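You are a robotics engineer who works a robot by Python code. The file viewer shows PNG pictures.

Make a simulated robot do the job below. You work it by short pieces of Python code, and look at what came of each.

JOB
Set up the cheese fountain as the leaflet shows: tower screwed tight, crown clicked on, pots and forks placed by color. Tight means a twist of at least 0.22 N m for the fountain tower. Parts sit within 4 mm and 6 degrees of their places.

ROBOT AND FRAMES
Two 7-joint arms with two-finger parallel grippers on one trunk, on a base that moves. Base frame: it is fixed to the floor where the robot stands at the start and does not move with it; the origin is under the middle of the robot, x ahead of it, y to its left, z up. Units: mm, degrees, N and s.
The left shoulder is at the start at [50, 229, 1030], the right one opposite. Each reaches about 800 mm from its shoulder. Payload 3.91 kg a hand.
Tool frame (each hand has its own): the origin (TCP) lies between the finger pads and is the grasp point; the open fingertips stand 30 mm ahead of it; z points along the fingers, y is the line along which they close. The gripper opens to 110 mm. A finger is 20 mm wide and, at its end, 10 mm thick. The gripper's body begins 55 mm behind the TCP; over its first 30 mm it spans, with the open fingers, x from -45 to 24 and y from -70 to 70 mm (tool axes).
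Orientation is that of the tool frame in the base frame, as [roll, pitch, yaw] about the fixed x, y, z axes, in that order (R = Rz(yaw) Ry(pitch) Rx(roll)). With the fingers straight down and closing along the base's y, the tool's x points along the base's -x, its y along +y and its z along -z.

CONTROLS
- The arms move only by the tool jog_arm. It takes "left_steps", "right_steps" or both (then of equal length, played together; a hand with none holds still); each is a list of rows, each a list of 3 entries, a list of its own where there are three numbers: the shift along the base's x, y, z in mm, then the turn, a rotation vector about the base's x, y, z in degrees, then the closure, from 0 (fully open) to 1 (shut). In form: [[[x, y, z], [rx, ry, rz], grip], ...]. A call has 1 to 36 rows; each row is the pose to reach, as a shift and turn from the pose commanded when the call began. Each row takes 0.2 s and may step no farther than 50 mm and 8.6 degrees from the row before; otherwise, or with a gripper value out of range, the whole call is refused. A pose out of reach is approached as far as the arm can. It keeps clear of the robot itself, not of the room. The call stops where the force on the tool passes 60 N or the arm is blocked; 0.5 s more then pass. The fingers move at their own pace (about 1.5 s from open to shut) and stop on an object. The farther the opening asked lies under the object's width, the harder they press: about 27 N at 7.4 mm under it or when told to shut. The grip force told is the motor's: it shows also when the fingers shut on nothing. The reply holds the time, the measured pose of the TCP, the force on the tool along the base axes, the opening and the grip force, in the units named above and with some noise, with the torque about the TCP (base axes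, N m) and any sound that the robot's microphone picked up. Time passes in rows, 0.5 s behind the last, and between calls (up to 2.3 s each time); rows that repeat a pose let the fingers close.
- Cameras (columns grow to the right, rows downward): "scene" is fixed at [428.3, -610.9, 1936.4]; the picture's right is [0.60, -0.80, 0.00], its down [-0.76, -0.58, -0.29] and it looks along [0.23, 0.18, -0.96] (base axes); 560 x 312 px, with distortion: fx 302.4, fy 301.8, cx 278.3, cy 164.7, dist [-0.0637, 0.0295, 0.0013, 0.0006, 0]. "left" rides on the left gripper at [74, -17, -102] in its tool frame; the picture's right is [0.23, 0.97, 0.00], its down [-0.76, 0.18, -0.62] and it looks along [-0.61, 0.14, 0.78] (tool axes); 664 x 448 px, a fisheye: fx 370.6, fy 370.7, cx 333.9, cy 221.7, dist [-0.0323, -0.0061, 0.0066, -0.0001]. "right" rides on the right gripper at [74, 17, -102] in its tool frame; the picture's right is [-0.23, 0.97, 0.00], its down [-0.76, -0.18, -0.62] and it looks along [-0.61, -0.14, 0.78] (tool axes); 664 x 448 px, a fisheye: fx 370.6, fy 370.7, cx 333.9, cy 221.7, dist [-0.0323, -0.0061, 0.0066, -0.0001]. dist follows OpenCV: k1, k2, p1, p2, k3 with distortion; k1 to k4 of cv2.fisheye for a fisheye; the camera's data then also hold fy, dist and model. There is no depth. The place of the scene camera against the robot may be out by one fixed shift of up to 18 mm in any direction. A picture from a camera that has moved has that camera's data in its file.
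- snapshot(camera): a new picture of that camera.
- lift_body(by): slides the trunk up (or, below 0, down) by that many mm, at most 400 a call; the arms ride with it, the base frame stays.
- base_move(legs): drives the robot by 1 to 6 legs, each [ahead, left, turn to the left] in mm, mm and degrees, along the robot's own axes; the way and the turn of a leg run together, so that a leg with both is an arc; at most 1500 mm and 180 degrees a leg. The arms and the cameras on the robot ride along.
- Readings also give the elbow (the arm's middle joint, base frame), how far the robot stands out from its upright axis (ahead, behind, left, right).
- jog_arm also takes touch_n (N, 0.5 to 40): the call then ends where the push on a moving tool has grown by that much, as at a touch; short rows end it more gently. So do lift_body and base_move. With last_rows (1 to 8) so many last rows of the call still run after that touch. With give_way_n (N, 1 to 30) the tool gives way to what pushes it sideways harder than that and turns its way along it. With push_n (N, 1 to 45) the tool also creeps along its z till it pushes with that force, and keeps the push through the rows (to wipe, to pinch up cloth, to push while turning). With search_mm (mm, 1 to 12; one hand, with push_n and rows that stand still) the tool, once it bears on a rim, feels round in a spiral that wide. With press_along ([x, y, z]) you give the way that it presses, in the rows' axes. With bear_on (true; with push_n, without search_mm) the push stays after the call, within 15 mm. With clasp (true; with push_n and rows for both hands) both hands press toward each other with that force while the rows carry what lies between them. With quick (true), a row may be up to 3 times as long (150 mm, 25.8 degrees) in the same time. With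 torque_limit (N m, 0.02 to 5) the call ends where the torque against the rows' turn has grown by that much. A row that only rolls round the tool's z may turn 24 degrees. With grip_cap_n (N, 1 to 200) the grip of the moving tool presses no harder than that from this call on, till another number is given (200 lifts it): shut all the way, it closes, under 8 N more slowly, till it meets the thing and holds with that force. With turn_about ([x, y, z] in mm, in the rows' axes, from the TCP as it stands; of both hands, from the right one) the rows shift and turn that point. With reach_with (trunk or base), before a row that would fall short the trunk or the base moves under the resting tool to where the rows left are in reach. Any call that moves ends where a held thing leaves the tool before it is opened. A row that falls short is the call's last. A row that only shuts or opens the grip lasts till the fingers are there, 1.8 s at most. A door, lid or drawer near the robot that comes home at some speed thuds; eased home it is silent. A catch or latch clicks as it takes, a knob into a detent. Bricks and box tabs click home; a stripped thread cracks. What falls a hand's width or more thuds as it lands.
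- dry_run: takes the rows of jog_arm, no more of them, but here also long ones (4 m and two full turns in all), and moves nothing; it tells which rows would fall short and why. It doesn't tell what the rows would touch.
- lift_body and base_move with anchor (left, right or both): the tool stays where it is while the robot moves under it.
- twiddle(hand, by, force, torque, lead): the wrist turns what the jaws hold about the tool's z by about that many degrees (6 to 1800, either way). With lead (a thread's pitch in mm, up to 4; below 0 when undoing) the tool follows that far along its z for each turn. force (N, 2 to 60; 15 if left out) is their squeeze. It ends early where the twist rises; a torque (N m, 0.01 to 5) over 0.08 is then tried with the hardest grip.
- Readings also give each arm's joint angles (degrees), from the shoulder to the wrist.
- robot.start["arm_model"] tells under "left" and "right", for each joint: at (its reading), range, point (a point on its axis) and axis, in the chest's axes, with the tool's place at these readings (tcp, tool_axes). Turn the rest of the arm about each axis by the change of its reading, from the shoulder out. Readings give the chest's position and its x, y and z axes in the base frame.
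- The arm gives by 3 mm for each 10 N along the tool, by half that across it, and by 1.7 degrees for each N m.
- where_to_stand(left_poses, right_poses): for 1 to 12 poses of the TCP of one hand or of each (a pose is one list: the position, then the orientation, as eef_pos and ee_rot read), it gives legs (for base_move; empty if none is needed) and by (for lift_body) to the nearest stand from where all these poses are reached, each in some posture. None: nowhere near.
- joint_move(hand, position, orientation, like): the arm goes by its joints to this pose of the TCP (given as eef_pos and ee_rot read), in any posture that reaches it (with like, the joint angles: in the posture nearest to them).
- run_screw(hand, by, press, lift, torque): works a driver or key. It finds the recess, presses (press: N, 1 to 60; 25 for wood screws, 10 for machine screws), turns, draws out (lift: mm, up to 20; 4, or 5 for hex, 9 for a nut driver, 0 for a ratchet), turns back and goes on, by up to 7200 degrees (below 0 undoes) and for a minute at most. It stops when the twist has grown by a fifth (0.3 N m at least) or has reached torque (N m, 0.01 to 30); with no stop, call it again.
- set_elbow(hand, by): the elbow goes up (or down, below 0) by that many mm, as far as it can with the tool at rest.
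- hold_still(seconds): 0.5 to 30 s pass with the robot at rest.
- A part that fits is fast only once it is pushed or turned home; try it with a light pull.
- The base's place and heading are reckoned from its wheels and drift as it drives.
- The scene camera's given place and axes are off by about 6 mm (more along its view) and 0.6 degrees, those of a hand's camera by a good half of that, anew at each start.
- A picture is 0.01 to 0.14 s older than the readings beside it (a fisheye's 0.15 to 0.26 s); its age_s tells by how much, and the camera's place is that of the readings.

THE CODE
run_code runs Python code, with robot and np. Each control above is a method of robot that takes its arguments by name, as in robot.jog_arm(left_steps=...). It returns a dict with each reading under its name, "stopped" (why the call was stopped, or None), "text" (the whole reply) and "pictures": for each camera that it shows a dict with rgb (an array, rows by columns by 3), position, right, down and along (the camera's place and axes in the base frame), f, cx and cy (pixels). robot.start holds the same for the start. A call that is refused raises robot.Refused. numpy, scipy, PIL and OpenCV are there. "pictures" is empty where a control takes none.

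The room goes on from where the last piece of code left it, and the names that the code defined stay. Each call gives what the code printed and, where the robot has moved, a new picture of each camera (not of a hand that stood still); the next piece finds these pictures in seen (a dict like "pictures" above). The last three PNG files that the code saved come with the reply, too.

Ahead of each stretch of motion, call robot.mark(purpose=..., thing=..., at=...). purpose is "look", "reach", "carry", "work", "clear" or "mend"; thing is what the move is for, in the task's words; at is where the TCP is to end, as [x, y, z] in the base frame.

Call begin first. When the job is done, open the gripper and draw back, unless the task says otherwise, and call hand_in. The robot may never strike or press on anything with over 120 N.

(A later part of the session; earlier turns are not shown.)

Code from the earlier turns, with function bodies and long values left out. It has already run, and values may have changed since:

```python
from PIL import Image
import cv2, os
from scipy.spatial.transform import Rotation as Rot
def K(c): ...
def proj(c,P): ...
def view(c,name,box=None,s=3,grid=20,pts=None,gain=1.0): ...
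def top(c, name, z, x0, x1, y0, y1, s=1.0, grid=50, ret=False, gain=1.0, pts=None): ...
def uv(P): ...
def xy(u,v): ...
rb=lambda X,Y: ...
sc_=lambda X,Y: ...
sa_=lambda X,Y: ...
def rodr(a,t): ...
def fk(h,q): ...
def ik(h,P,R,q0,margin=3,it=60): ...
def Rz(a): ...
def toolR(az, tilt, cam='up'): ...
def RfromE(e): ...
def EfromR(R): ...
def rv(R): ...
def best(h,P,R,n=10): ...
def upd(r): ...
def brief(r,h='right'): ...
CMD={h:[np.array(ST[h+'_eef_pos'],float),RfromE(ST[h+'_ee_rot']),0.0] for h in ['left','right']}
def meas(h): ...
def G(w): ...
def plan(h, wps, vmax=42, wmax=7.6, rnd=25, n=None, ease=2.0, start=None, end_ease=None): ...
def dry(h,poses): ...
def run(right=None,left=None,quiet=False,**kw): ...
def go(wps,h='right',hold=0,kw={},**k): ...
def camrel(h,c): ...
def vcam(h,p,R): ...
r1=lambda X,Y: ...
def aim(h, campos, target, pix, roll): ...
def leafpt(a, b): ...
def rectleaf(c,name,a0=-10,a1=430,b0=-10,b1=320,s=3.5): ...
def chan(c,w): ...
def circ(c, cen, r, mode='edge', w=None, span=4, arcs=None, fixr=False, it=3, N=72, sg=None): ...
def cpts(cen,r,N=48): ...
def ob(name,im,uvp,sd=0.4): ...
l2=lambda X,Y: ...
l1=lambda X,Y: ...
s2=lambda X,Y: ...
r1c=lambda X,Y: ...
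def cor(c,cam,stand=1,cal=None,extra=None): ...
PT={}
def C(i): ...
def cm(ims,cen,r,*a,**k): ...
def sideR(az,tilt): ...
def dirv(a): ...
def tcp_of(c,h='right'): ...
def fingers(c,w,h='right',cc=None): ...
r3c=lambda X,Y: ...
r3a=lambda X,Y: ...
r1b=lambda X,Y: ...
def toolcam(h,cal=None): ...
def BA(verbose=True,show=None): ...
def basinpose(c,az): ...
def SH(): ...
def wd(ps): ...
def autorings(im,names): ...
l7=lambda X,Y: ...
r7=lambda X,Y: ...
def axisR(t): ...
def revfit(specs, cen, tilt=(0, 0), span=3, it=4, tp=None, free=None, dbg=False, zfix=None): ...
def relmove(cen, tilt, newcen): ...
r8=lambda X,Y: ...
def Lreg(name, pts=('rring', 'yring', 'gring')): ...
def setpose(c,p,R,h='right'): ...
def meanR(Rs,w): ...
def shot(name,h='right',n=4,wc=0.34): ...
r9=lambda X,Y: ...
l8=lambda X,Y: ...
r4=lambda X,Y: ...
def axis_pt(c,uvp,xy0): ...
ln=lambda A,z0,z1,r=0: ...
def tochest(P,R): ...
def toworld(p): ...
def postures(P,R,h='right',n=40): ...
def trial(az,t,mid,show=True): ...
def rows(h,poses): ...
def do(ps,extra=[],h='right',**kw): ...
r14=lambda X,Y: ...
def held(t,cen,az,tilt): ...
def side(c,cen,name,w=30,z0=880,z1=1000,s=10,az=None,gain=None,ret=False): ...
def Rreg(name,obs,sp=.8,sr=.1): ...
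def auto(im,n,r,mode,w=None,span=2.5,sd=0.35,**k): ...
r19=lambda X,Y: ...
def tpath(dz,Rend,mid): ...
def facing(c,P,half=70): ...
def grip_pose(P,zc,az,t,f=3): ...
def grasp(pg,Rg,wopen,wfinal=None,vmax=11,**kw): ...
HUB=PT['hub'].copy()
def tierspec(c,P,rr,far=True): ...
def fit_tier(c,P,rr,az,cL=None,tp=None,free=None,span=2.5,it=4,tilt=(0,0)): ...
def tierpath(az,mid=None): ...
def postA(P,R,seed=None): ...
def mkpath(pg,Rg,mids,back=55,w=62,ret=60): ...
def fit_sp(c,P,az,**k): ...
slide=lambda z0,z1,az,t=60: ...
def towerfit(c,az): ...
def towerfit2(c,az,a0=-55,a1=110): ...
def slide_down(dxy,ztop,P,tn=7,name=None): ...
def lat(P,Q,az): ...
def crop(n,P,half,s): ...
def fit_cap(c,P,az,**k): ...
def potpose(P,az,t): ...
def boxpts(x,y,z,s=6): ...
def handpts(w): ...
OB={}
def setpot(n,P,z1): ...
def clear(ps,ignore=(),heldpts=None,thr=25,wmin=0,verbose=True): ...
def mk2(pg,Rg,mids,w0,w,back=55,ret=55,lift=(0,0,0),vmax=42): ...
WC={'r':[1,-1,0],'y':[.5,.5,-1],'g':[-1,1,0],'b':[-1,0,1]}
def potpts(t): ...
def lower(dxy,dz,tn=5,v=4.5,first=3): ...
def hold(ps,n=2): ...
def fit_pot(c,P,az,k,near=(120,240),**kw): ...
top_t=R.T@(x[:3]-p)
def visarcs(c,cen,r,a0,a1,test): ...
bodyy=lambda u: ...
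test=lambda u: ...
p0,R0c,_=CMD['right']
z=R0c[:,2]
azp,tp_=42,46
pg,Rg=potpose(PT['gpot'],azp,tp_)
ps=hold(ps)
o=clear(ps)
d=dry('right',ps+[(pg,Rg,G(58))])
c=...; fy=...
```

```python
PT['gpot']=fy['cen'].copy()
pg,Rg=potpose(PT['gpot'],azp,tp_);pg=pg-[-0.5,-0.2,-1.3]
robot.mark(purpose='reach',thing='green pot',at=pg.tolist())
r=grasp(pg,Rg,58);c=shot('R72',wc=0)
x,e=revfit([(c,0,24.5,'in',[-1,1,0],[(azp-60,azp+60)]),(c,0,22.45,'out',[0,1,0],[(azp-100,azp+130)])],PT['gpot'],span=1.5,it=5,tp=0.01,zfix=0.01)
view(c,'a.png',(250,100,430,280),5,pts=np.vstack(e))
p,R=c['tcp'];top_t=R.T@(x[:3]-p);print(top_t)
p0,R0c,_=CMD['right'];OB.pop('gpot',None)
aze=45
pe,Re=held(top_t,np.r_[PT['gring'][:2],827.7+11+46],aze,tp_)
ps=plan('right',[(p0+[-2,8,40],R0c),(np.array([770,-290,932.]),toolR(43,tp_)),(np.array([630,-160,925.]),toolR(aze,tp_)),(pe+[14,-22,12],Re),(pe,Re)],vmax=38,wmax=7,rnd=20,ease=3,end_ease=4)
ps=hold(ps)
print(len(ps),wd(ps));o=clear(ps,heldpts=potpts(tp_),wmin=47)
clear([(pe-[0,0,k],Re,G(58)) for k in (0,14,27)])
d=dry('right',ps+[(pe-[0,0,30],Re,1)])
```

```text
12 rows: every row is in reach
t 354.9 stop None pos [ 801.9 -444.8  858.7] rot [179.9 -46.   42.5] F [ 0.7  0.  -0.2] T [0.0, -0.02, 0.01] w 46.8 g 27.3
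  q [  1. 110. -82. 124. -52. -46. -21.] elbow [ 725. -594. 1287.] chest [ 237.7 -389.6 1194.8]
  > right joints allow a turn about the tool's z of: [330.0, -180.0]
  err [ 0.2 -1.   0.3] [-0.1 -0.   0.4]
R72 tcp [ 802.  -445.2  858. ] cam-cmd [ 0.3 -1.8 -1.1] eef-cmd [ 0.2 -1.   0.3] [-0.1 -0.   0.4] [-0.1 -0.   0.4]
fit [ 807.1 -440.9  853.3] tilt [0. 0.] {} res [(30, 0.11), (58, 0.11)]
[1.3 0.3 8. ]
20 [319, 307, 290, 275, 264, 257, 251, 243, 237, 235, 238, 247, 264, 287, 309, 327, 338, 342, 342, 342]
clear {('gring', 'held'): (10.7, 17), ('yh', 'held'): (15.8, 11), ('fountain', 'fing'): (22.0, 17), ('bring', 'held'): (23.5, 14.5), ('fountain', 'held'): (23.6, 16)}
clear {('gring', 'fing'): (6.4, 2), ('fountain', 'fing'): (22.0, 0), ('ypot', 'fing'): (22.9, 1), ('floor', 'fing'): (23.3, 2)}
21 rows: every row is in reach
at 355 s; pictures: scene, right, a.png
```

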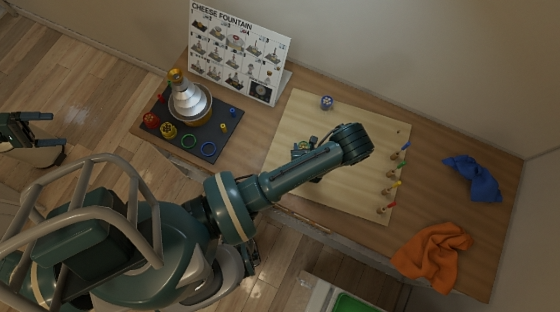

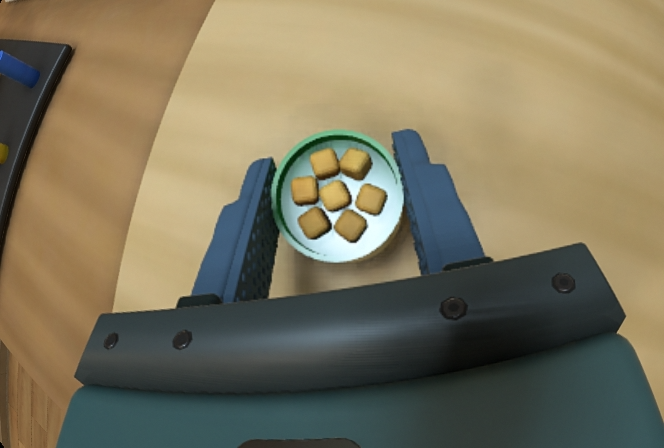

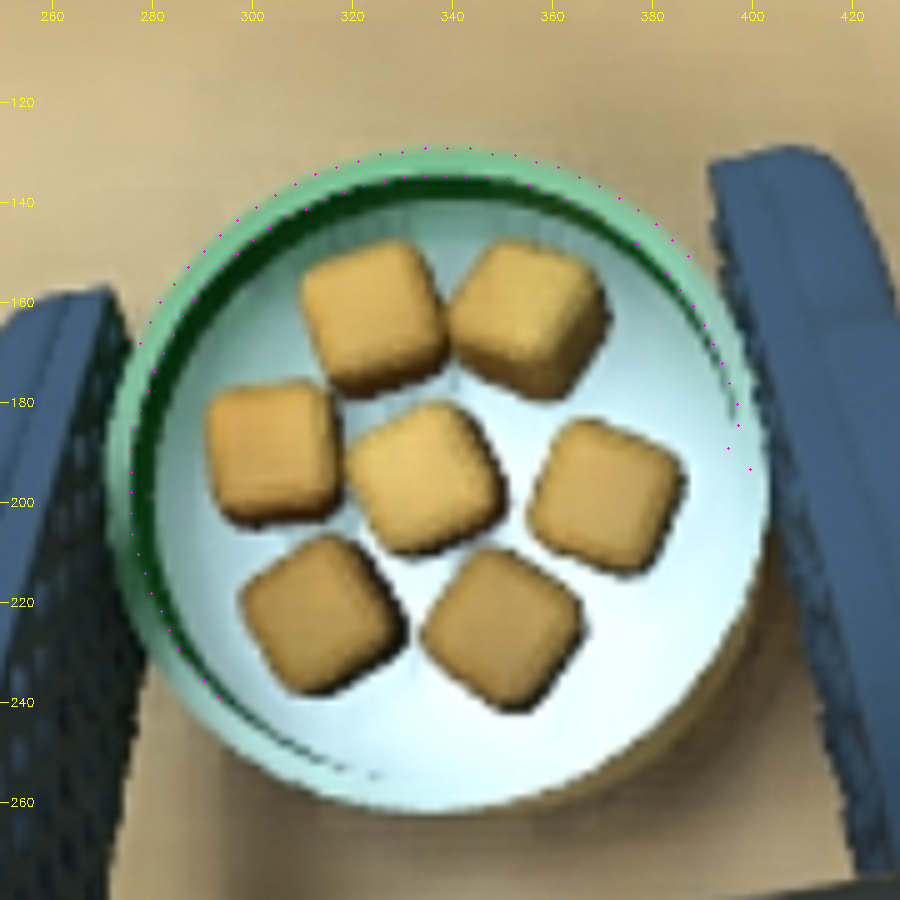

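```python
ps=hold(plan('right',[(p0+[-2,8,40],R0c),(np.array([775,-285,935.]),toolR(43,tp_)),(np.array([632,-155,932.]),toolR(aze,tp_)),(pe+[14,-22,12],Re),(pe,Re)],vmax=35,wmax=7,rnd=20,ease=3,end_ease=4))
o=clear(ps,heldpts=potpts(tp_),wmin=47)
robot.mark(purpose='carry',thing='green pot',at=(pe-[0,0,25]).tolist())
r=do(ps);c=shot('R73',wc=0)
def ringfit(c,k,aze):
    P=c['tcp'][0]+c['tcp'][1]@top_t;print('pot',P);uc=proj(c,P)
    test=lambda u:(u[1]<bodyy(u)-5) and (u[0]<392+(u[1]-130)*0.2-4) and np.hypot(u[0]-uc[0],u[1]-uc[1])>71
    ar=visarcs(c,PT[k+'ring'],29.3,aze+110,aze+290,test)
    f=circ(c,PT[k+'ring'],29.3,'in',WC[k],span=4,arcs=ar,fixr=True,N=180);print('ring',f['cen'],f['res'],f['n'],'off',f['cen']-PT[k+'ring'])
    view(c,'a.png',(250,100,450,310),5,grid=10,pts=np.r_[f['pts'],proj(c,cpts(P-[0,0,46],24)),proj(c,cpts(P,24.5))],gain=1.3)
    return P,f
P,f=ringfit(c,'g',aze)
for n in ['yh','bh']:
    u=proj(c,PT[n]);print(n,u)
xb,eb=revfit([(c,0,84.5,'ridge',None,[(150,290)])],[HUB[0],HUB[1],901],tp=0.01,span=4,zfix=0.01)
```

```text
clear {('gring', 'held'): (10.7, 18), ('yh', 'held'): (17.8, 11.5), ('fountain', 'fing'): (22.0, 18), ('fountain', 'held'): (23.6, 17), ('bring', 'held'): (24.4, 15.5), ('floor', 'fing'): (24.7, 0)}
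21 rows: every row is in reach
t 359.4 stop None pos [553.4 -63.7 889.1] rot [180.  -46.   45.2] F [-0.4  0.  -2. ] T [-0.02, -0.02, -0.01] w 46.8 g 26.6
  q [  23.   23.  -54.  120.  -11.  -99. -112.] elbow [ 617. -397.  929.] chest [ 237.9 -389.7 1190.5]
  > right joints allow a turn about the tool's z of: [90.0, -140.0]
  err [-1.1 -0.6 -0.3] [-0.   0.   0.2]
R73 tcp [553.6 -63.9 888.8] cam-cmd [-0.7 -1.1 -0.8] eef-cmd [-1.1 -0.6 -0.3] [-0.1  0.   0.1] [-0.   0.   0.2]
pot [558.5 -59.4 884.2]
ring [560.3 -59.9 827.5] 0.08730080891456282 47 off [ 0.9 -1.4  0. ]
yh [614.4  96.7]
bh [622.4   4.4]
fit [678.1  10.9 901. ] tilt [-0.  0.] {} res [(19, 0.25)]
at 359 s; pictures: scene, right, a.png
```

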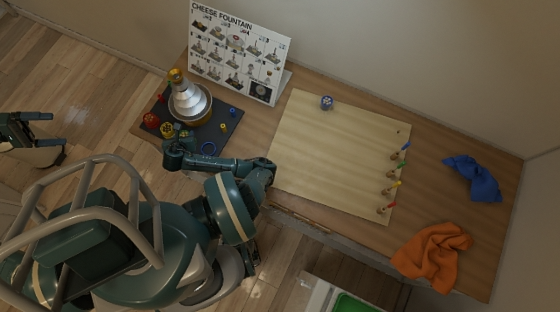

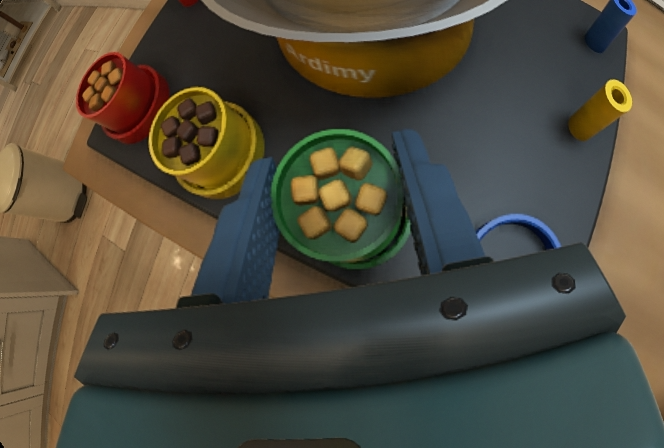

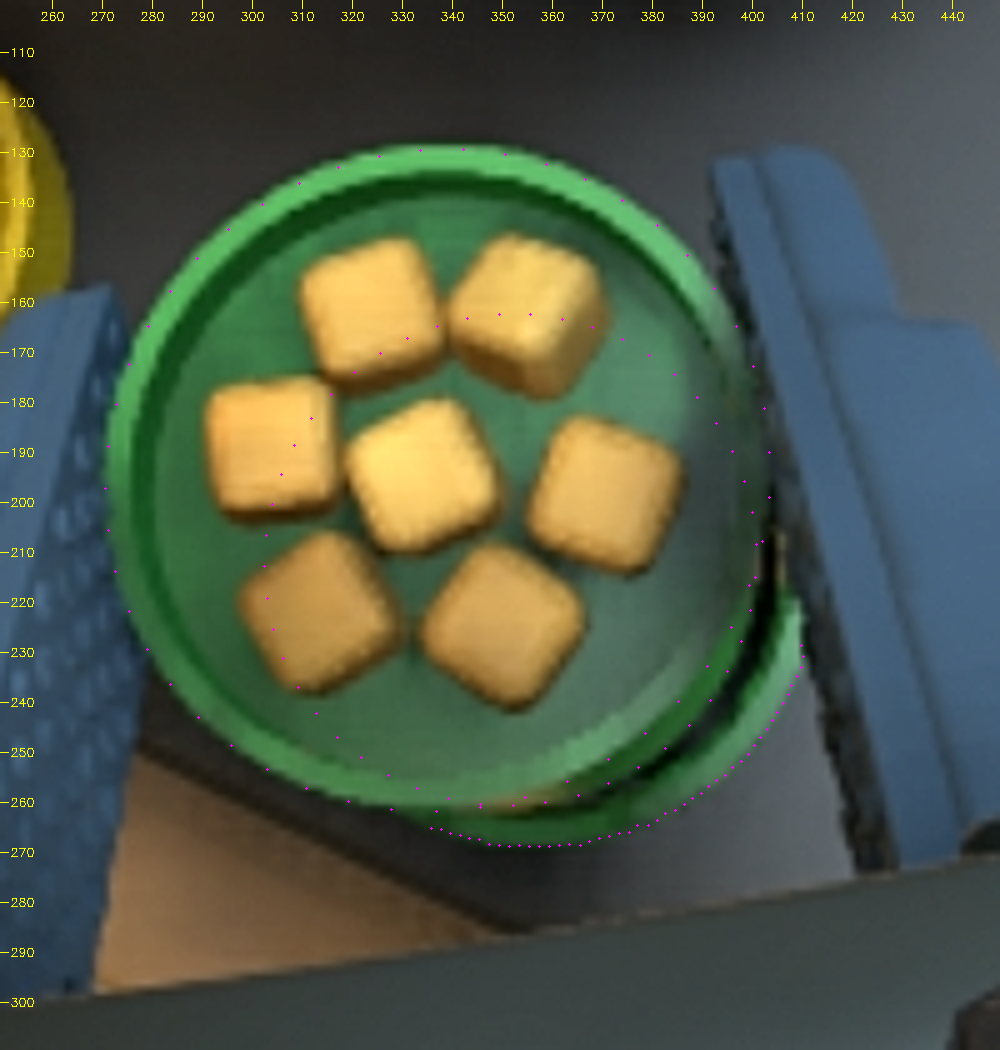

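```python
r=lower(np.array([1.6,-0.5]),29.5)
c=shot('R74',wc=0);print('top',c['tcp'][0]+c['tcp'][1]@top_t)
view(c,'a.png',(250,100,450,300),4,grid=10,gain=1.3)
```

```text
9 rows: every row is in reach
t 361.8 stop stopped in row 9 (right hand): the force on the tool changed by as much as was asked; the commanded pose now lies on the row's line, as far along as the tool got pos [556.2 -63.4 864.8] rot [180.  -46.   45.2] F [-0.1  0.   0.2] T [0.0, 0.0, 0.0] w 46.8 g 27.1
  q [  20.   24.  -54.  117.  -13.  -94. -110.] elbow [ 615. -410.  926.] chest [ 237.  -390.  1192.6]
  > right joints allow a turn about the tool's z of: [90.0, -140.0]
  > stopped in row 9 (right hand): the force on the tool changed by as much as was asked; the commanded pose now lies on the row's line, as far along as the tool got
  err [0.1 0.2 4.9] [-0.   0.   0.2]
R74 tcp [555.7 -63.8 863.4] cam-cmd [-1.  -0.8 -2.8] eef-cmd [0. 0. 0.] [-0.2  0.1 -0.2] [0. 0. 0.]
top [560.6 -59.3 858.7]
at 362 s; pictures: scene, right, a.png
```

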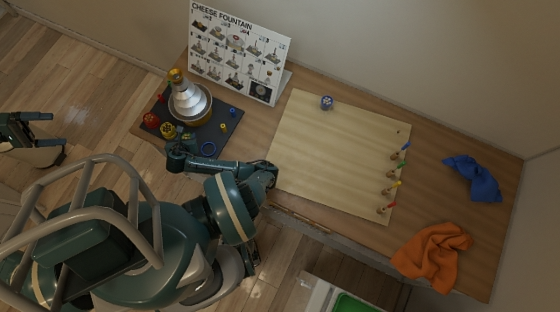

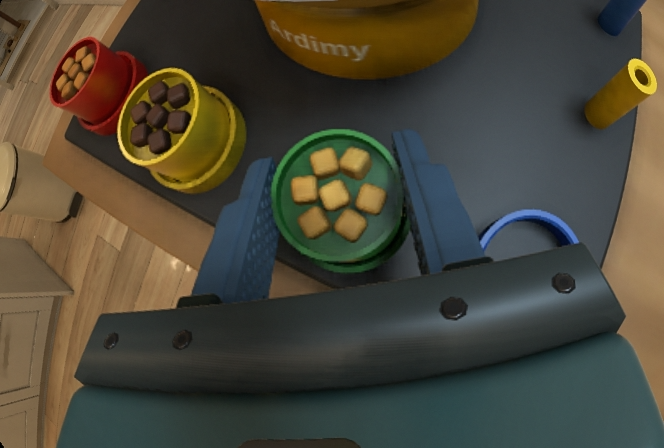

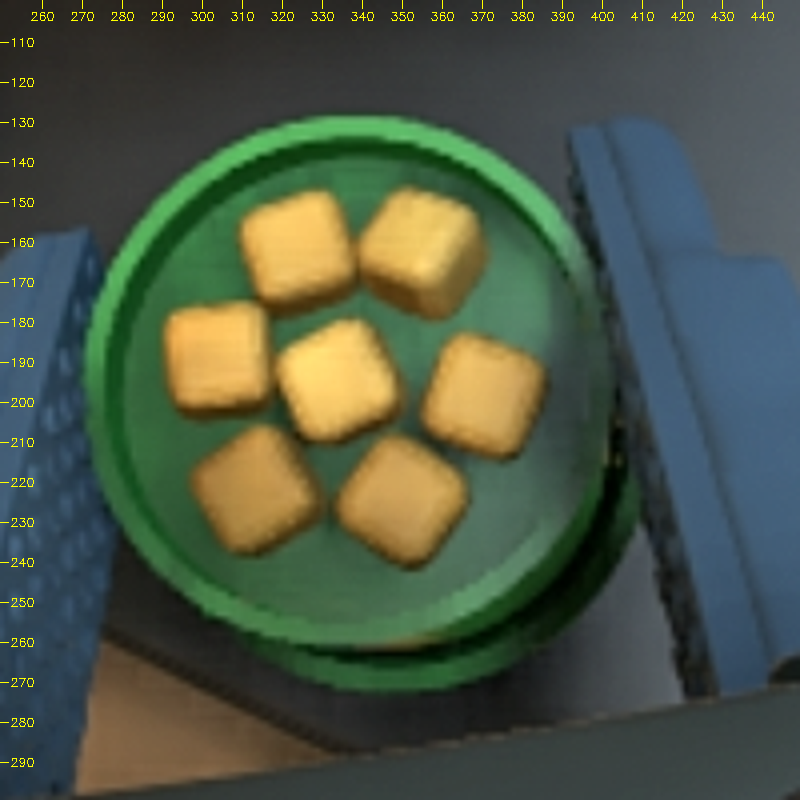

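```python
setpot('gpot',[560.6,-59.3],859)
p0,R0c,_=CMD['right'];z=R0c[:,2]
azp,tp_=25,46
pg,Rg=potpose(PT['bpot'],azp,tp_)
ps=mk2(pg,Rg,[(np.array([650,-160,925.]),toolR(42,46)),(np.array([800,-310,925.]),toolR(33,46))],w0=60,w=62,ret=42,lift=(0,0,22))
ps=hold(ps)
print(len(ps),wd(ps));o=clear(ps)
d=dry('right',ps+[(pg,Rg,G(58))])
if 'every row' in d['text'] and min(v[0] for v in o.values())>3:
    robot.mark(purpose='clear',thing='green pot',at=(p0-42*z).tolist())
    run(right=[(p0,R0c,G(60))],quiet=True)
    robot.mark(purpose='reach',thing='blue pot',at=pg.tolist())
    r=run(right=ps);c=shot('R75')
    fy=circ(c,PT['bpot'],23.35,'ridge',[-.5,0,1],span=4);print(fy['cen'],fy['r'],fy['res'])
    view(c,'a.png',(220,40,460,260),4,pts=fy['pts'])
```

```text
20 [347, 328, 302, 283, 268, 257, 249, 246, 248, 256, 271, 292, 318, 347, 377, 407, 425, 431, 431, 431]
clear {('gpot', 'fing'): (5.3, 0), ('gring', 'fing'): (16.1, 0), ('bpot', 'fing'): (22.4, 19)}
21 rows: every row is in reach
t 366.8 stop None pos [ 984.7 -421.4  891.3] rot [179.9 -45.7  25.2] F [-0.2 -0.2  0.7] T [0.0, -0.05, -0.03] w 61.9 g 0.0
  q [ -2. 109. -57.  97. -15. -19. -35.] elbow [ 732. -584. 1276.] chest [ 237.  -390.  1192.3]
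  > right joints allow a turn about the tool's z of: [350.0, -210.0]
  err [ 0.1 -2.  -4. ] [-0.2  0.2  0.1]
R75 tcp [ 984.7 -420.9  892.9] cam-cmd [ 0.4 -2.5 -3.5] eef-cmd [ 0.1 -2.  -4. ] [-0.2  0.3  0. ] [-0.2  0.2  0.1]
[1026.3 -399.8  853.3] 23.26753846676594 0.010676826589834931
at 367 s; pictures: scene, right, a.png
```

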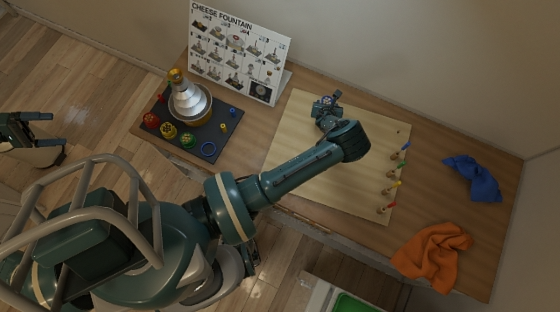

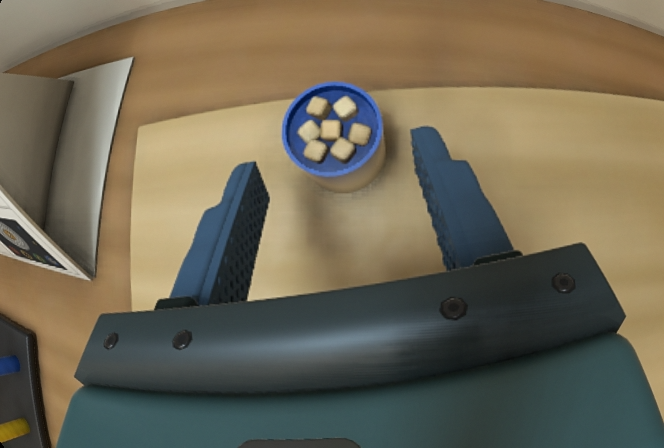

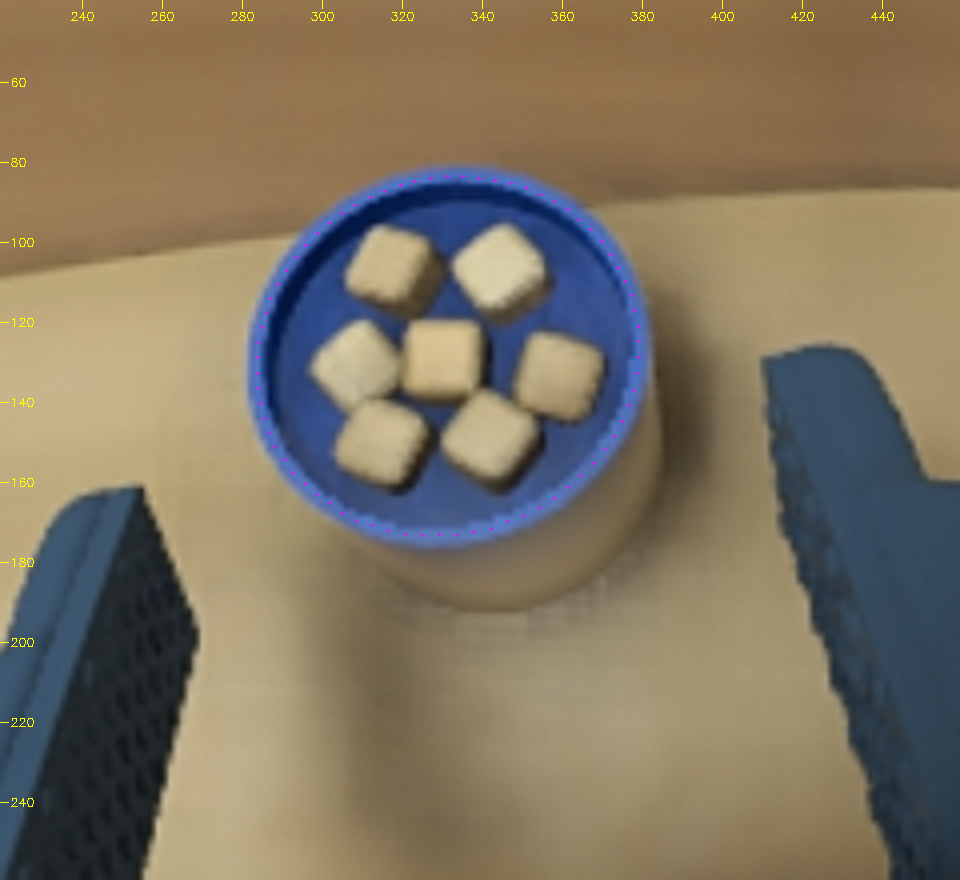

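```python
PT['bpot']=fy['cen']+[0,-0.6,0]
pg,Rg=potpose(PT['bpot'],azp,tp_);pg=pg+[-0.1,1.5,2.6]
robot.mark(purpose='reach',thing='blue pot',at=pg.tolist())
r=grasp(pg,Rg,60);c=shot('R76',wc=0)
x,e=revfit([(c,0,24.5,'in',[-1,0,1],[(azp-60,azp+60),(azp+130,azp+220)]),(c,0,22.45,'out',[0,0,1],[(azp-100,azp+130)])],PT['bpot'],span=1.8,it=5,tp=0.01,zfix=0.01)
view(c,'a.png',(250,100,430,280),4,pts=np.vstack(e))
p,R=c['tcp'];top_t=R.T@(x[:3]-p);print(top_t)
p0,R0c,_=CMD['right'];OB.pop('bpot',None)
aze=45
pe,Re=held(top_t,np.r_[PT['bring'][:2]+[0.8,-1],827.7+11+46],aze,tp_)
ps=hold(plan('right',[(p0+[-12,4,42],R0c),(np.array([800,-300,922.]),toolR(35,tp_)),(np.array([660,-205,905.]),toolR(43,tp_)),(pe+[18,-12,8],Re),(pe,Re)],vmax=35,wmax=7,rnd=20,ease=3,end_ease=4))
print(len(ps),wd(ps));o=clear(ps,heldpts=potpts(tp_),wmin=47)
clear([(pe-[0,0,k],Re,G(58)) for k in (0,14,27)])
d=dry('right',ps+[(pe-[0,0,30],Re,1)])
```

```text
12 rows: every row is in reach
t 369.8 stop None pos [1019.3 -402.6  859.3] rot [180.  -45.7  25.1] F [-0.2 -0.7 -0.6] T [0.0, 0.03, -0.01] w 46.8 g 26.7
  q [-16.  99. -38.  85.  -4. -15. -50.] elbow [ 748. -579. 1219.] chest [ 237.  -390.  1192.3]
  > right joints allow a turn about the tool's z of: [250.0, -200.0]
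  err [-0.1 -0.6 -0.4] [-0.1  0.3  0.1]
R76 tcp [1019.1 -403.2  858.6] cam-cmd [-0.4 -1.8 -1.8] eef-cmd [-0.1 -0.6 -0.4] [-0.1  0.4  0. ] [-0.1  0.3  0.1]
fit [1025.5 -400.4  853.3] tilt [ 0. -0.] {} res [(53, 0.42), (57, 0.29)]
[1.1 0.1 8.6]
22 [473, 463, 443, 417, 391, 365, 340, 315, 293, 273, 260, 250, 243, 240, 241, 246, 253, 261, 267, 270, 270, 270]
clear {('bring', 'held'): (10.7, 19)}
clear {('bring', 'fing'): (6.9, 2), ('gpot', 'fing'): (19.3, 1), ('gring', 'fing'): (23.8, 2), ('floor', 'fing'): (23.9, 2)}
23 rows: every row is in reach
at 370 s; pictures: scene, right, a.png
```

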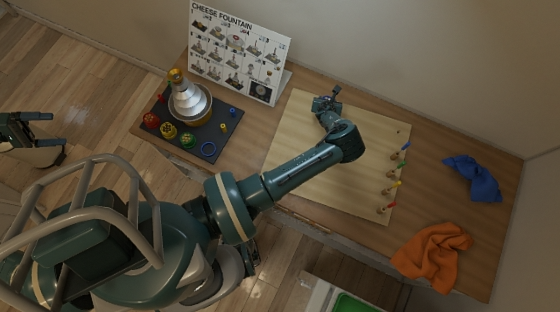

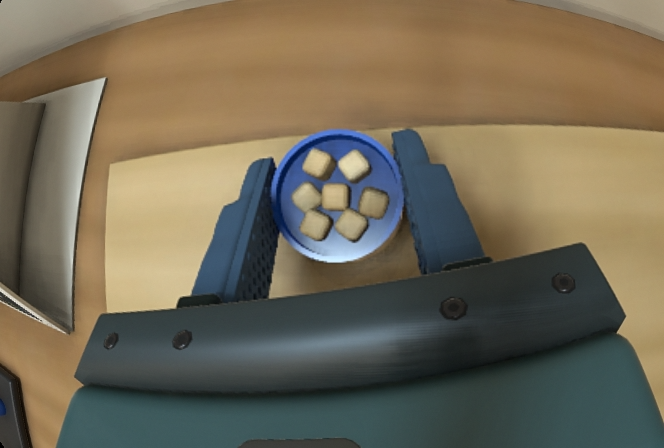

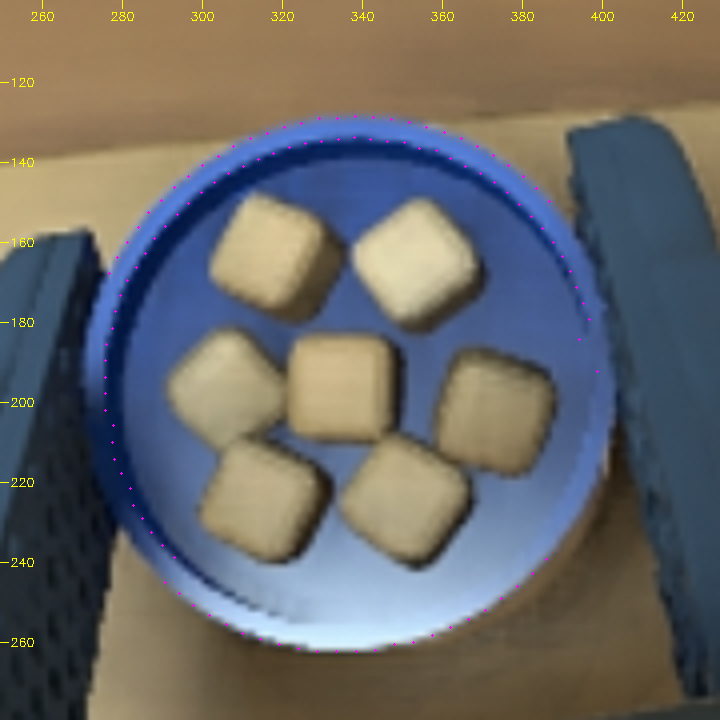

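```python
robot.mark(purpose='carry',thing='blue pot',at=(pe-[0,0,25]).tolist())
r=run(right=ps);c=shot('R77',wc=0)
P,f=ringfit(c,'b',aze)
for n,w_ in [('yh',[.6,.4,0]),('bh',[0,0,1])]:
    fh=circ(c,PT[n],4.2,'out',w_,span=2.5);print(n,fh['cen']-PT[n],fh['r'],fh['res'])
```

```text
t 374.4 stop None pos [ 578.1 -152.   887.7] rot [179.9 -45.8  45. ] F [-0.1 -0.3 -1.4] T [0.03, -0.01, 0.02] w 46.8 g 27.2
  q [   7.   36.  -47.  135.  -14.  -96. -112.] elbow [ 632. -494.  934.] chest [ 238.4 -388.1 1191.4]
  > right joints allow a turn about the tool's z of: [100.0, -140.0]
  err [-0.  -2.3 -2.2] [-0.2  0.1 -0.1]
R77 tcp [ 578.4 -151.4  887.1] cam-cmd [ 0.6 -1.1 -3.4] eef-cmd [-0.  -2.3 -2.2] [-0.2  0.1  0. ] [-0.2  0.1 -0.1]
pot [ 583.4 -146.6  881.9]
ring [ 582.9 -144.8  827.5] 0.08624661772079989 57 off [ 0.5 -1.   0. ]
yh [ 1.6 -0.9  0. ] 4.130658258800979 0.06131030069745513
numpy/_core/fromnumeric.py:3860: RuntimeWarning: Mean of empty slice.
  return _methods._mean(a, axis=axis, dtype=dtype,
numpy/_core/_methods.py:144: RuntimeWarning: invalid value encountered in scalar divide
  ret = ret.dtype.type(ret / rcount)
bh [0. 0. 0.] 4.2 nan
at 374 s; pictures: scene, right, a.png
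```

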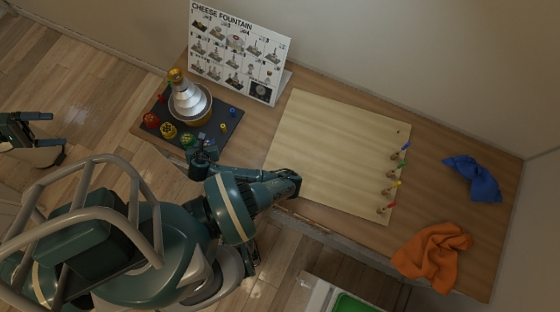

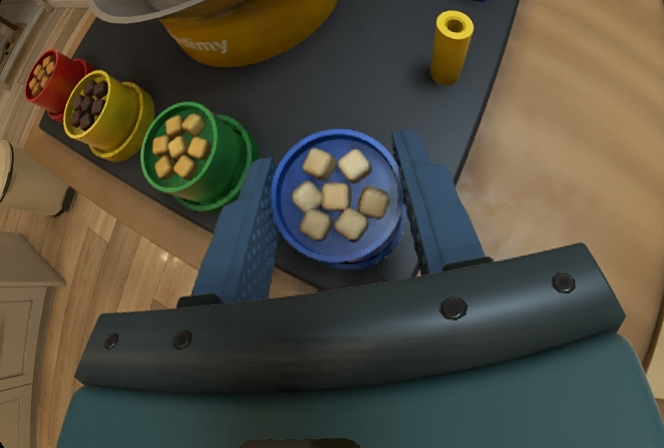

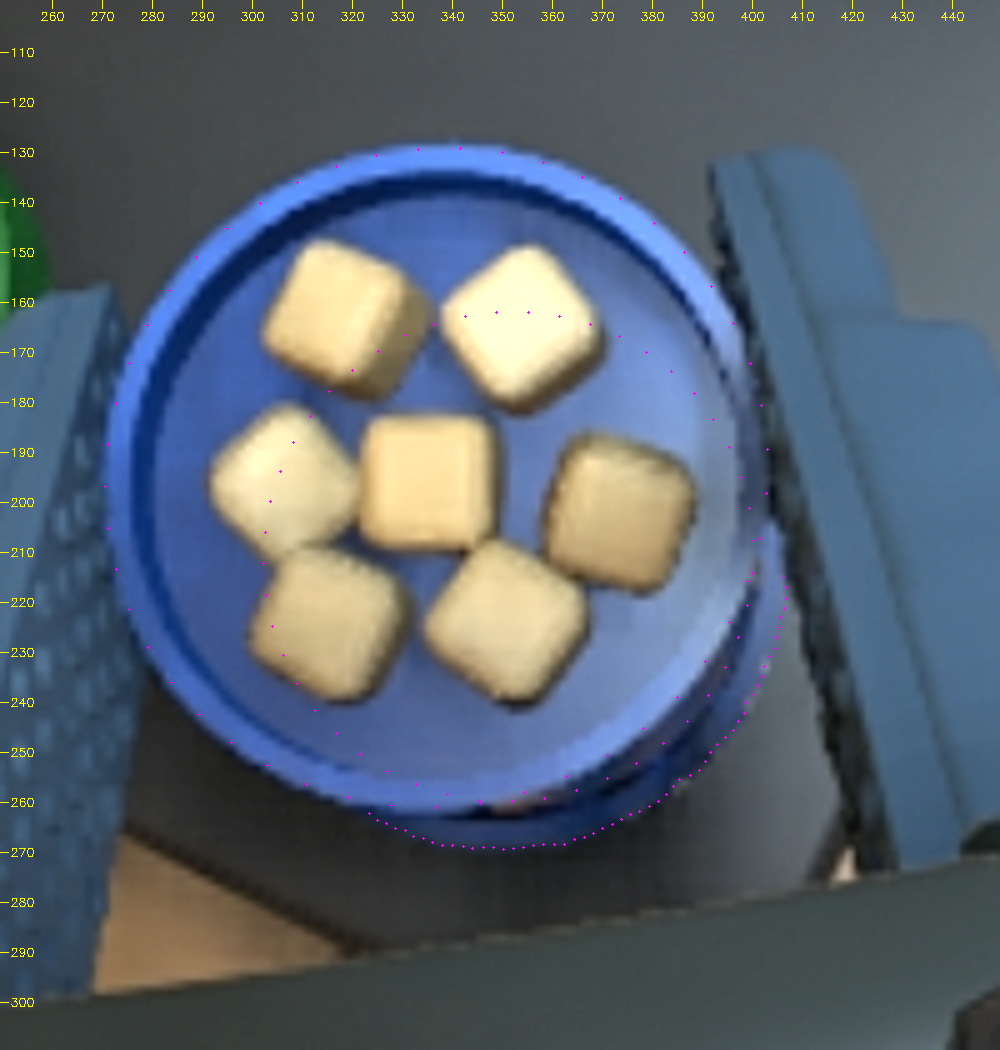

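```python
r=lower(np.array([-0.9,1.2]),27.5)
c=shot('R78',wc=0);print('top',c['tcp'][0]+c['tcp'][1]@top_t)
view(c,'a.png',(250,100,450,300),4,grid=10,gain=1.3)
```

```text
9 rows: every row is in reach
t 377.0 stop stopped in row 9 (right hand): the force on the tool changed by as much as was asked; the commanded pose now lies on the row's line, as far along as the tool got pos [ 577.9 -149.   863.8] rot [179.9 -46.1  44.9] F [-0.2  0.9  0.1] T [-0.02, 0.03, 0.03] w 46.8 g 27.1
  q [   6.   36.  -48.  132.  -16.  -92. -110.] elbow [ 630. -500.  934.] chest [ 238.3 -388.1 1191.3]
  > right joints allow a turn about the tool's z of: [100.0, -140.0]
  > stopped in row 9 (right hand): the force on the tool changed by as much as was asked; the commanded pose now lies on the row's line, as far along as the tool got
  err [ 0.7 -0.5  1.4] [ 0.  -0.1 -0.2]
R78 tcp [ 578.1 -149.3  863.4] cam-cmd [ 0.4 -0.7 -0.8] eef-cmd [0. 0. 0.] [ 0.  -0.   0.1] [0. 0. 0.]
top [ 583.1 -144.5  858.2]
at 377 s; pictures: scene, right, a.png
```

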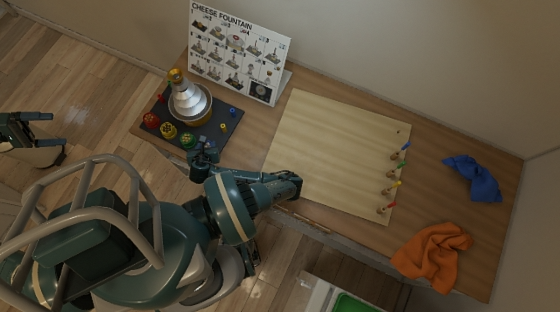

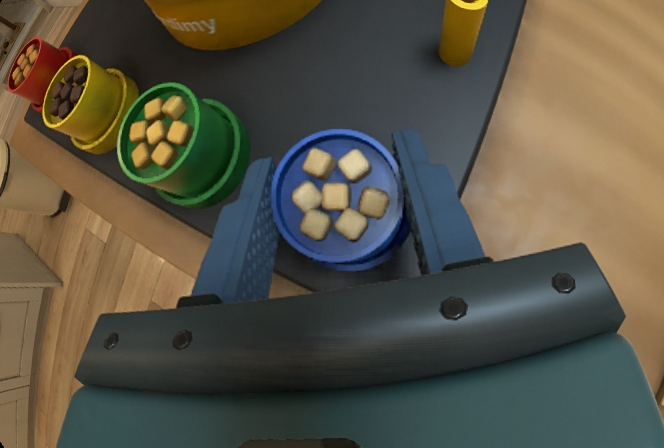

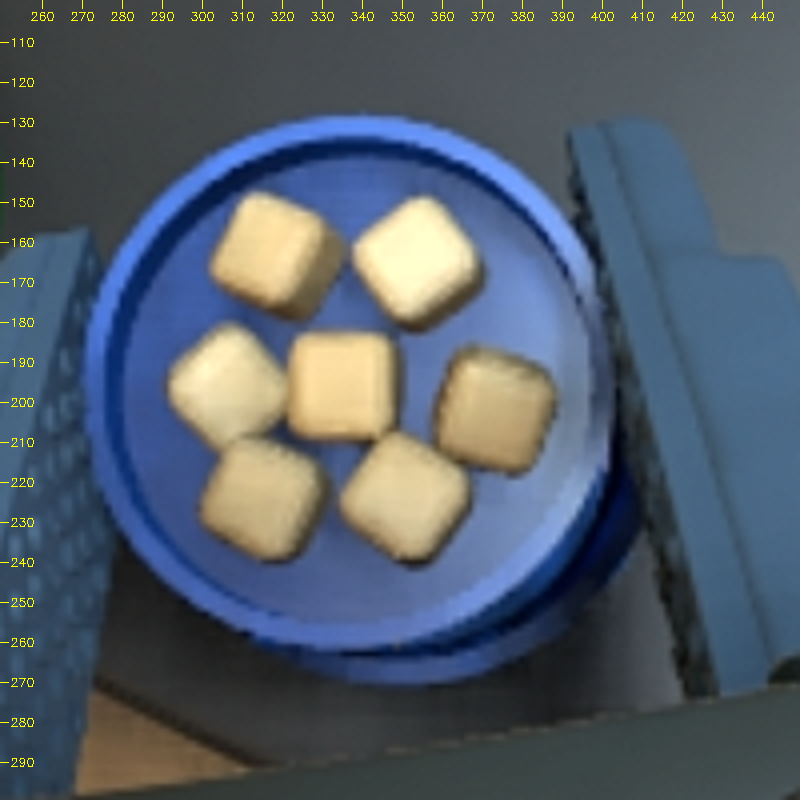

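```python
setpot('bpot',[583.1,-144.5],859)
def sidepanel(n,cen,w=25,z0=800,z1=980,s=5):
    c_=C(n) if isinstance(n,str) else n;a,rt=side(c_,cen,None,w=w,z0=z0,z1=z1,s=s,ret=True)
    a=np.clip(a*1.25,0,255).astype(np.uint8).copy()
    for zz in range(int(np.ceil(z0/10)*10),int(z1),10):
        Y=int((z1-zz)*s);cv2.putText(a,str(zz),(0,Y+4),0,0.35,(255,255,0),1)
        for k in range(-(w//5)*5+10,w,5): cv2.circle(a,(int((w+k)*s),Y),1 if k==0 else 0,(255,0,255),-1)
    cv2.putText(a,(n if isinstance(n,str) else '')+str(rt[:2].round(2)),(5,a.shape[0]-6),0,0.4,(255,255,255),1);return a
Image.fromarray(np.hstack([sidepanel('R68',[998.8,-744.5]),sidepanel('R67',[998,-745.2]),sidepanel('R62',[999.3,-745]),sidepanel('R14',[999.3,-745]),sidepanel('R67',[927,-766.5]),sidepanel('R54',[786,-813])])).save('a.png')
view(C('R68'),'b.png',(470,140,570,240),9,grid=10,gain=1.3)
view(C('R55'),'c.png',(420,0,664,170),5,grid=10,gain=1.3)
```

```text
at 377 s; pictures: a.png, b.png, c.png
```

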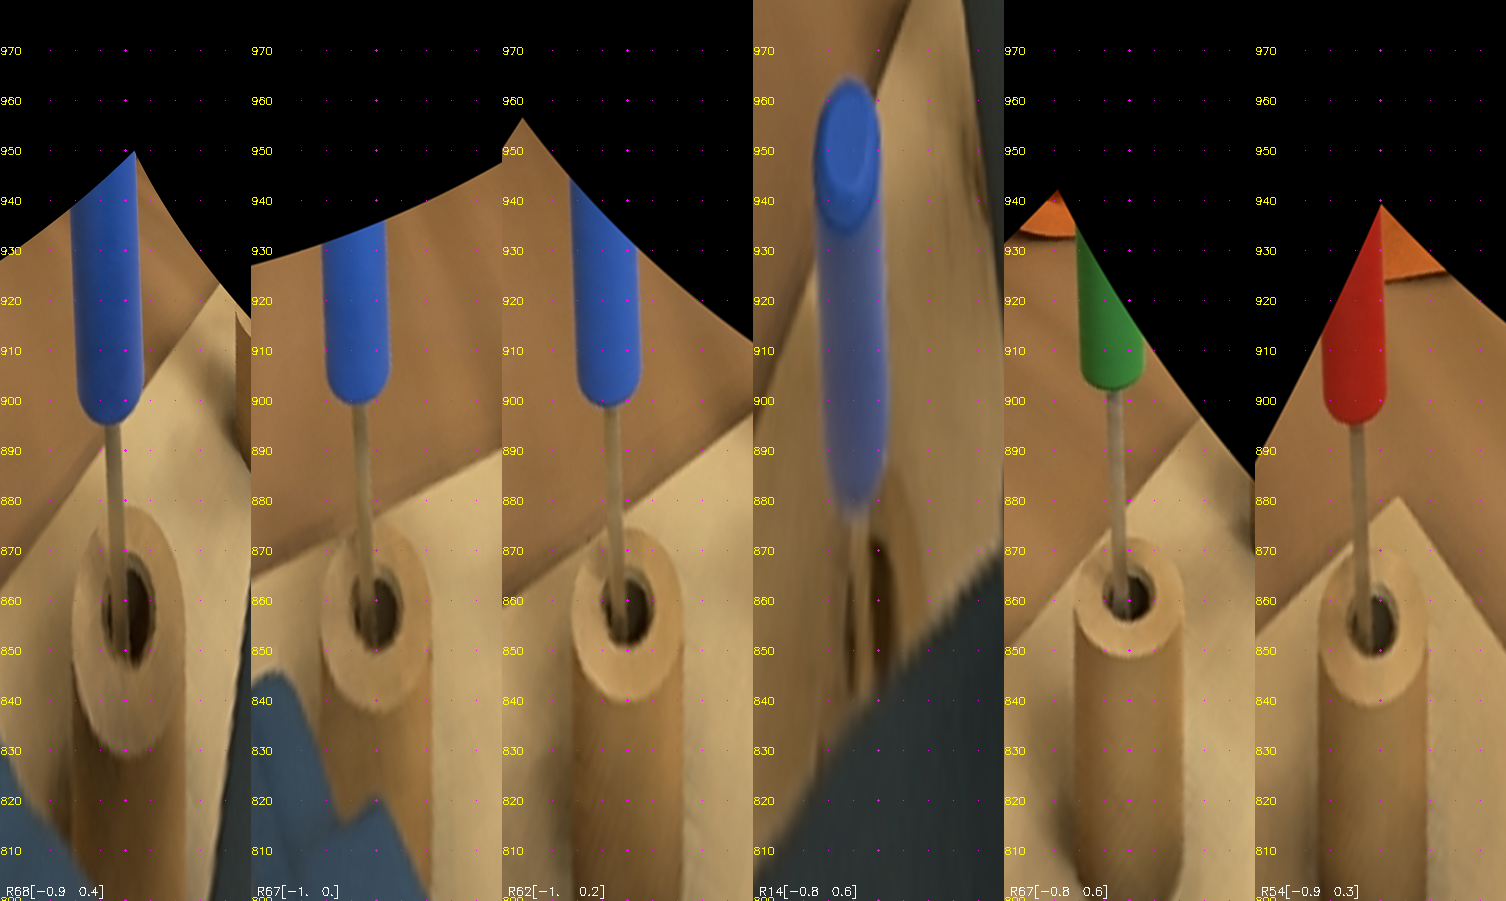

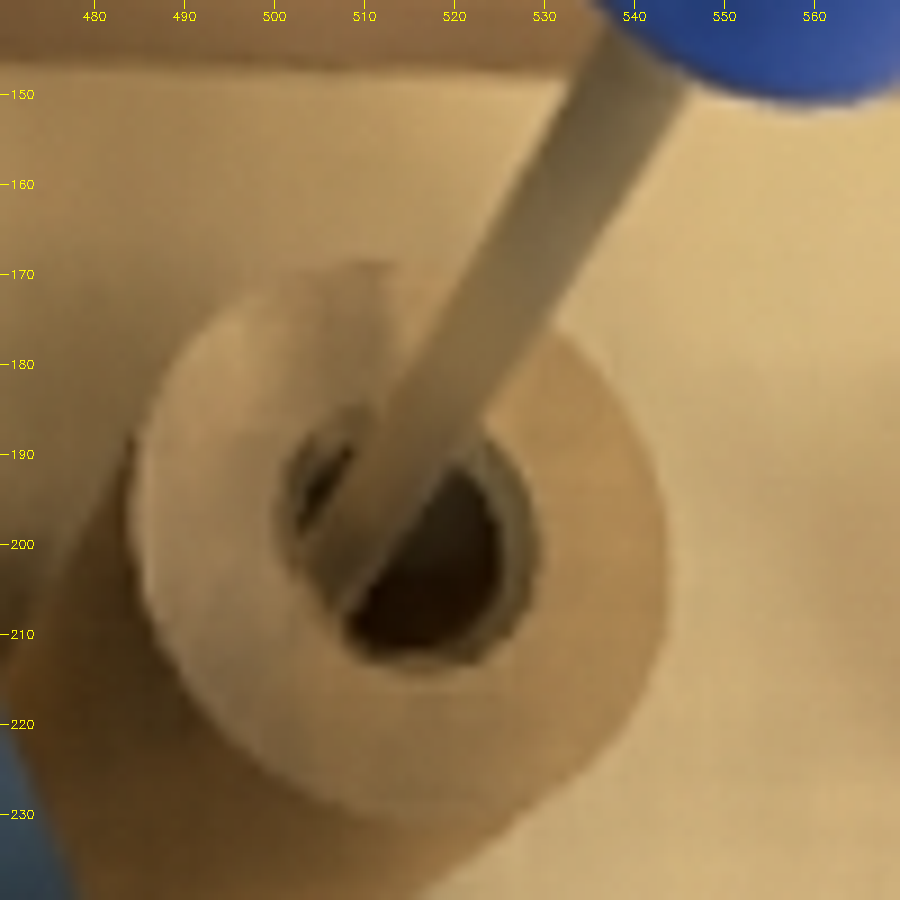

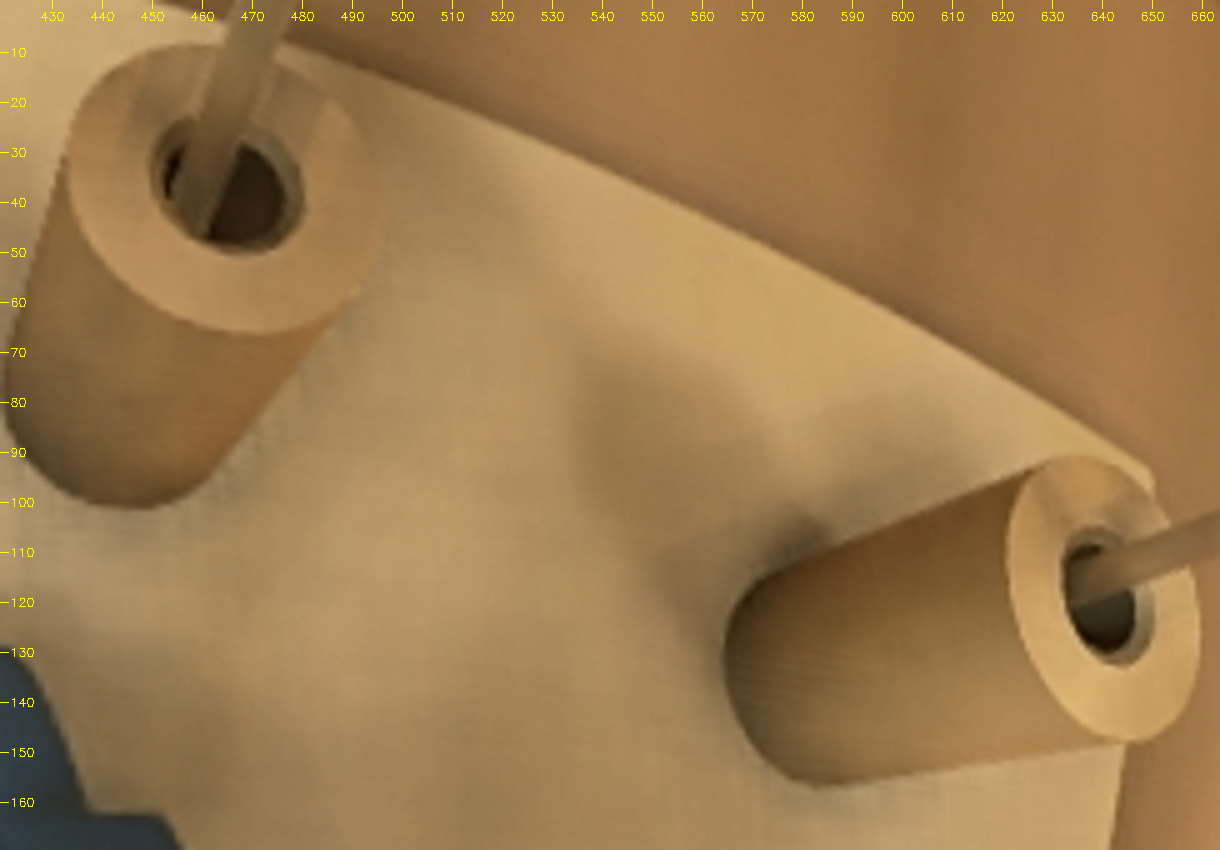

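```python
def leanR(u):
    u=np.array(u,float)/np.linalg.norm(u);a=np.cross([0,0,1.],u);n=np.linalg.norm(a)
    return Rot.from_rotvec(a/n*np.arcsin(n)).as_matrix() if n>1e-9 else np.eye(3)
def forkpose(top,u,az,t,dn=15,ahead=15):
    u=np.array(u,float)/np.linalg.norm(u);R=leanR(u)@toolR(az,t)
    return np.array(top,float)-dn*u-ahead*R[:,2],R
ftop=np.array([1005.2,-746.2,957.5]);fu=np.array([0.042,-0.008,1])
azf,tf=-25,13
pg,Rg=forkpose(ftop,fu,azf,tf)
p0,R0c,_=CMD['right'];z=R0c[:,2]
pre=pg+np.array([0,0,45.])
ps=hold(plan('right',[(p0-20*z+[0,0,36],R0c,G(60)),(np.array([670,-165,935.]),toolR(40,42),G(52)),(np.array([815,-330,985.]),toolR(15,30),G(40)),(np.array([950,-620,1020.]),toolR(-17,15),G(32)),(pre+[-4,10,12],Rg,G(32)),(pre,Rg,G(32))],start=(p0,R0c,G(60)),vmax=42,wmax=8,rnd=18,ease=2.5))
print(len(ps),wd(ps));o=clear(ps)
d=dry('right',ps+[(pg,Rg,G(32)),(pg+68*fu,Rg,1)])
if 'every row' in d['text'] and min(v[0] for v in o.values())>3:
    robot.mark(purpose='clear',thing='blue pot',at=(p0-20*z+[0,0,36]).tolist())
    run(right=[(p0,R0c,G(60))],quiet=True)
    robot.mark(purpose='reach',thing='blue fork',at=pg.tolist())
    r=run(right=ps);c=shot('R79',wc=0,n=8)
    u=proj(c,ftop);view(c,'a.png',(u[0]-60,u[1]-80,u[0]+70,u[1]+40),8,grid=10,pts=proj(c,np.r_[cpts(ftop,6.5,24),cpts([998.8,-745,859],11.1,36)]))
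```

```text
25 [279, 260, 245, 248, 255, 251, 247, 249, 257, 271, 284, 298, 315, 337, 362, 390, 421, 454, 487, 521, 554, 572, 577, 577, 577]
clear {('bpot', 'fing'): (5.1, 0), ('bfork', 'fing'): (15.0, 22), ('bring', 'fing'): (15.8, 0), ('gpot', 'fing'): (19.1, 0)}
27 rows: every row is in reach
t 382.6 stop None pos [ 999.9 -743.2 1003.3] rot [179.7 -10.4 -24.7] F [-0.3 -0.3 -0.9] T [0.01, -0.03, 0.02] w 32.5 g 0.1
  q [ -48.   67.   90.   47.   47.  -96. -166.] elbow [ 686. -661. 1118.] chest [ 238.1 -389.9 1191.2]
  > right joints allow a turn about the tool's z of: [360.0, -10.0]
  err [-2.2  1.6  1. ] [0.4 0.1 0.2]
R79 tcp [1000.  -743.9 1002.9] cam-cmd [-2.1  0.2  0.3] eef-cmd [-2.2  1.6  1. ] [0.5 0.1 0.2] [0.4 0.1 0.2]
at 383 s; pictures: scene, right, a.png
```

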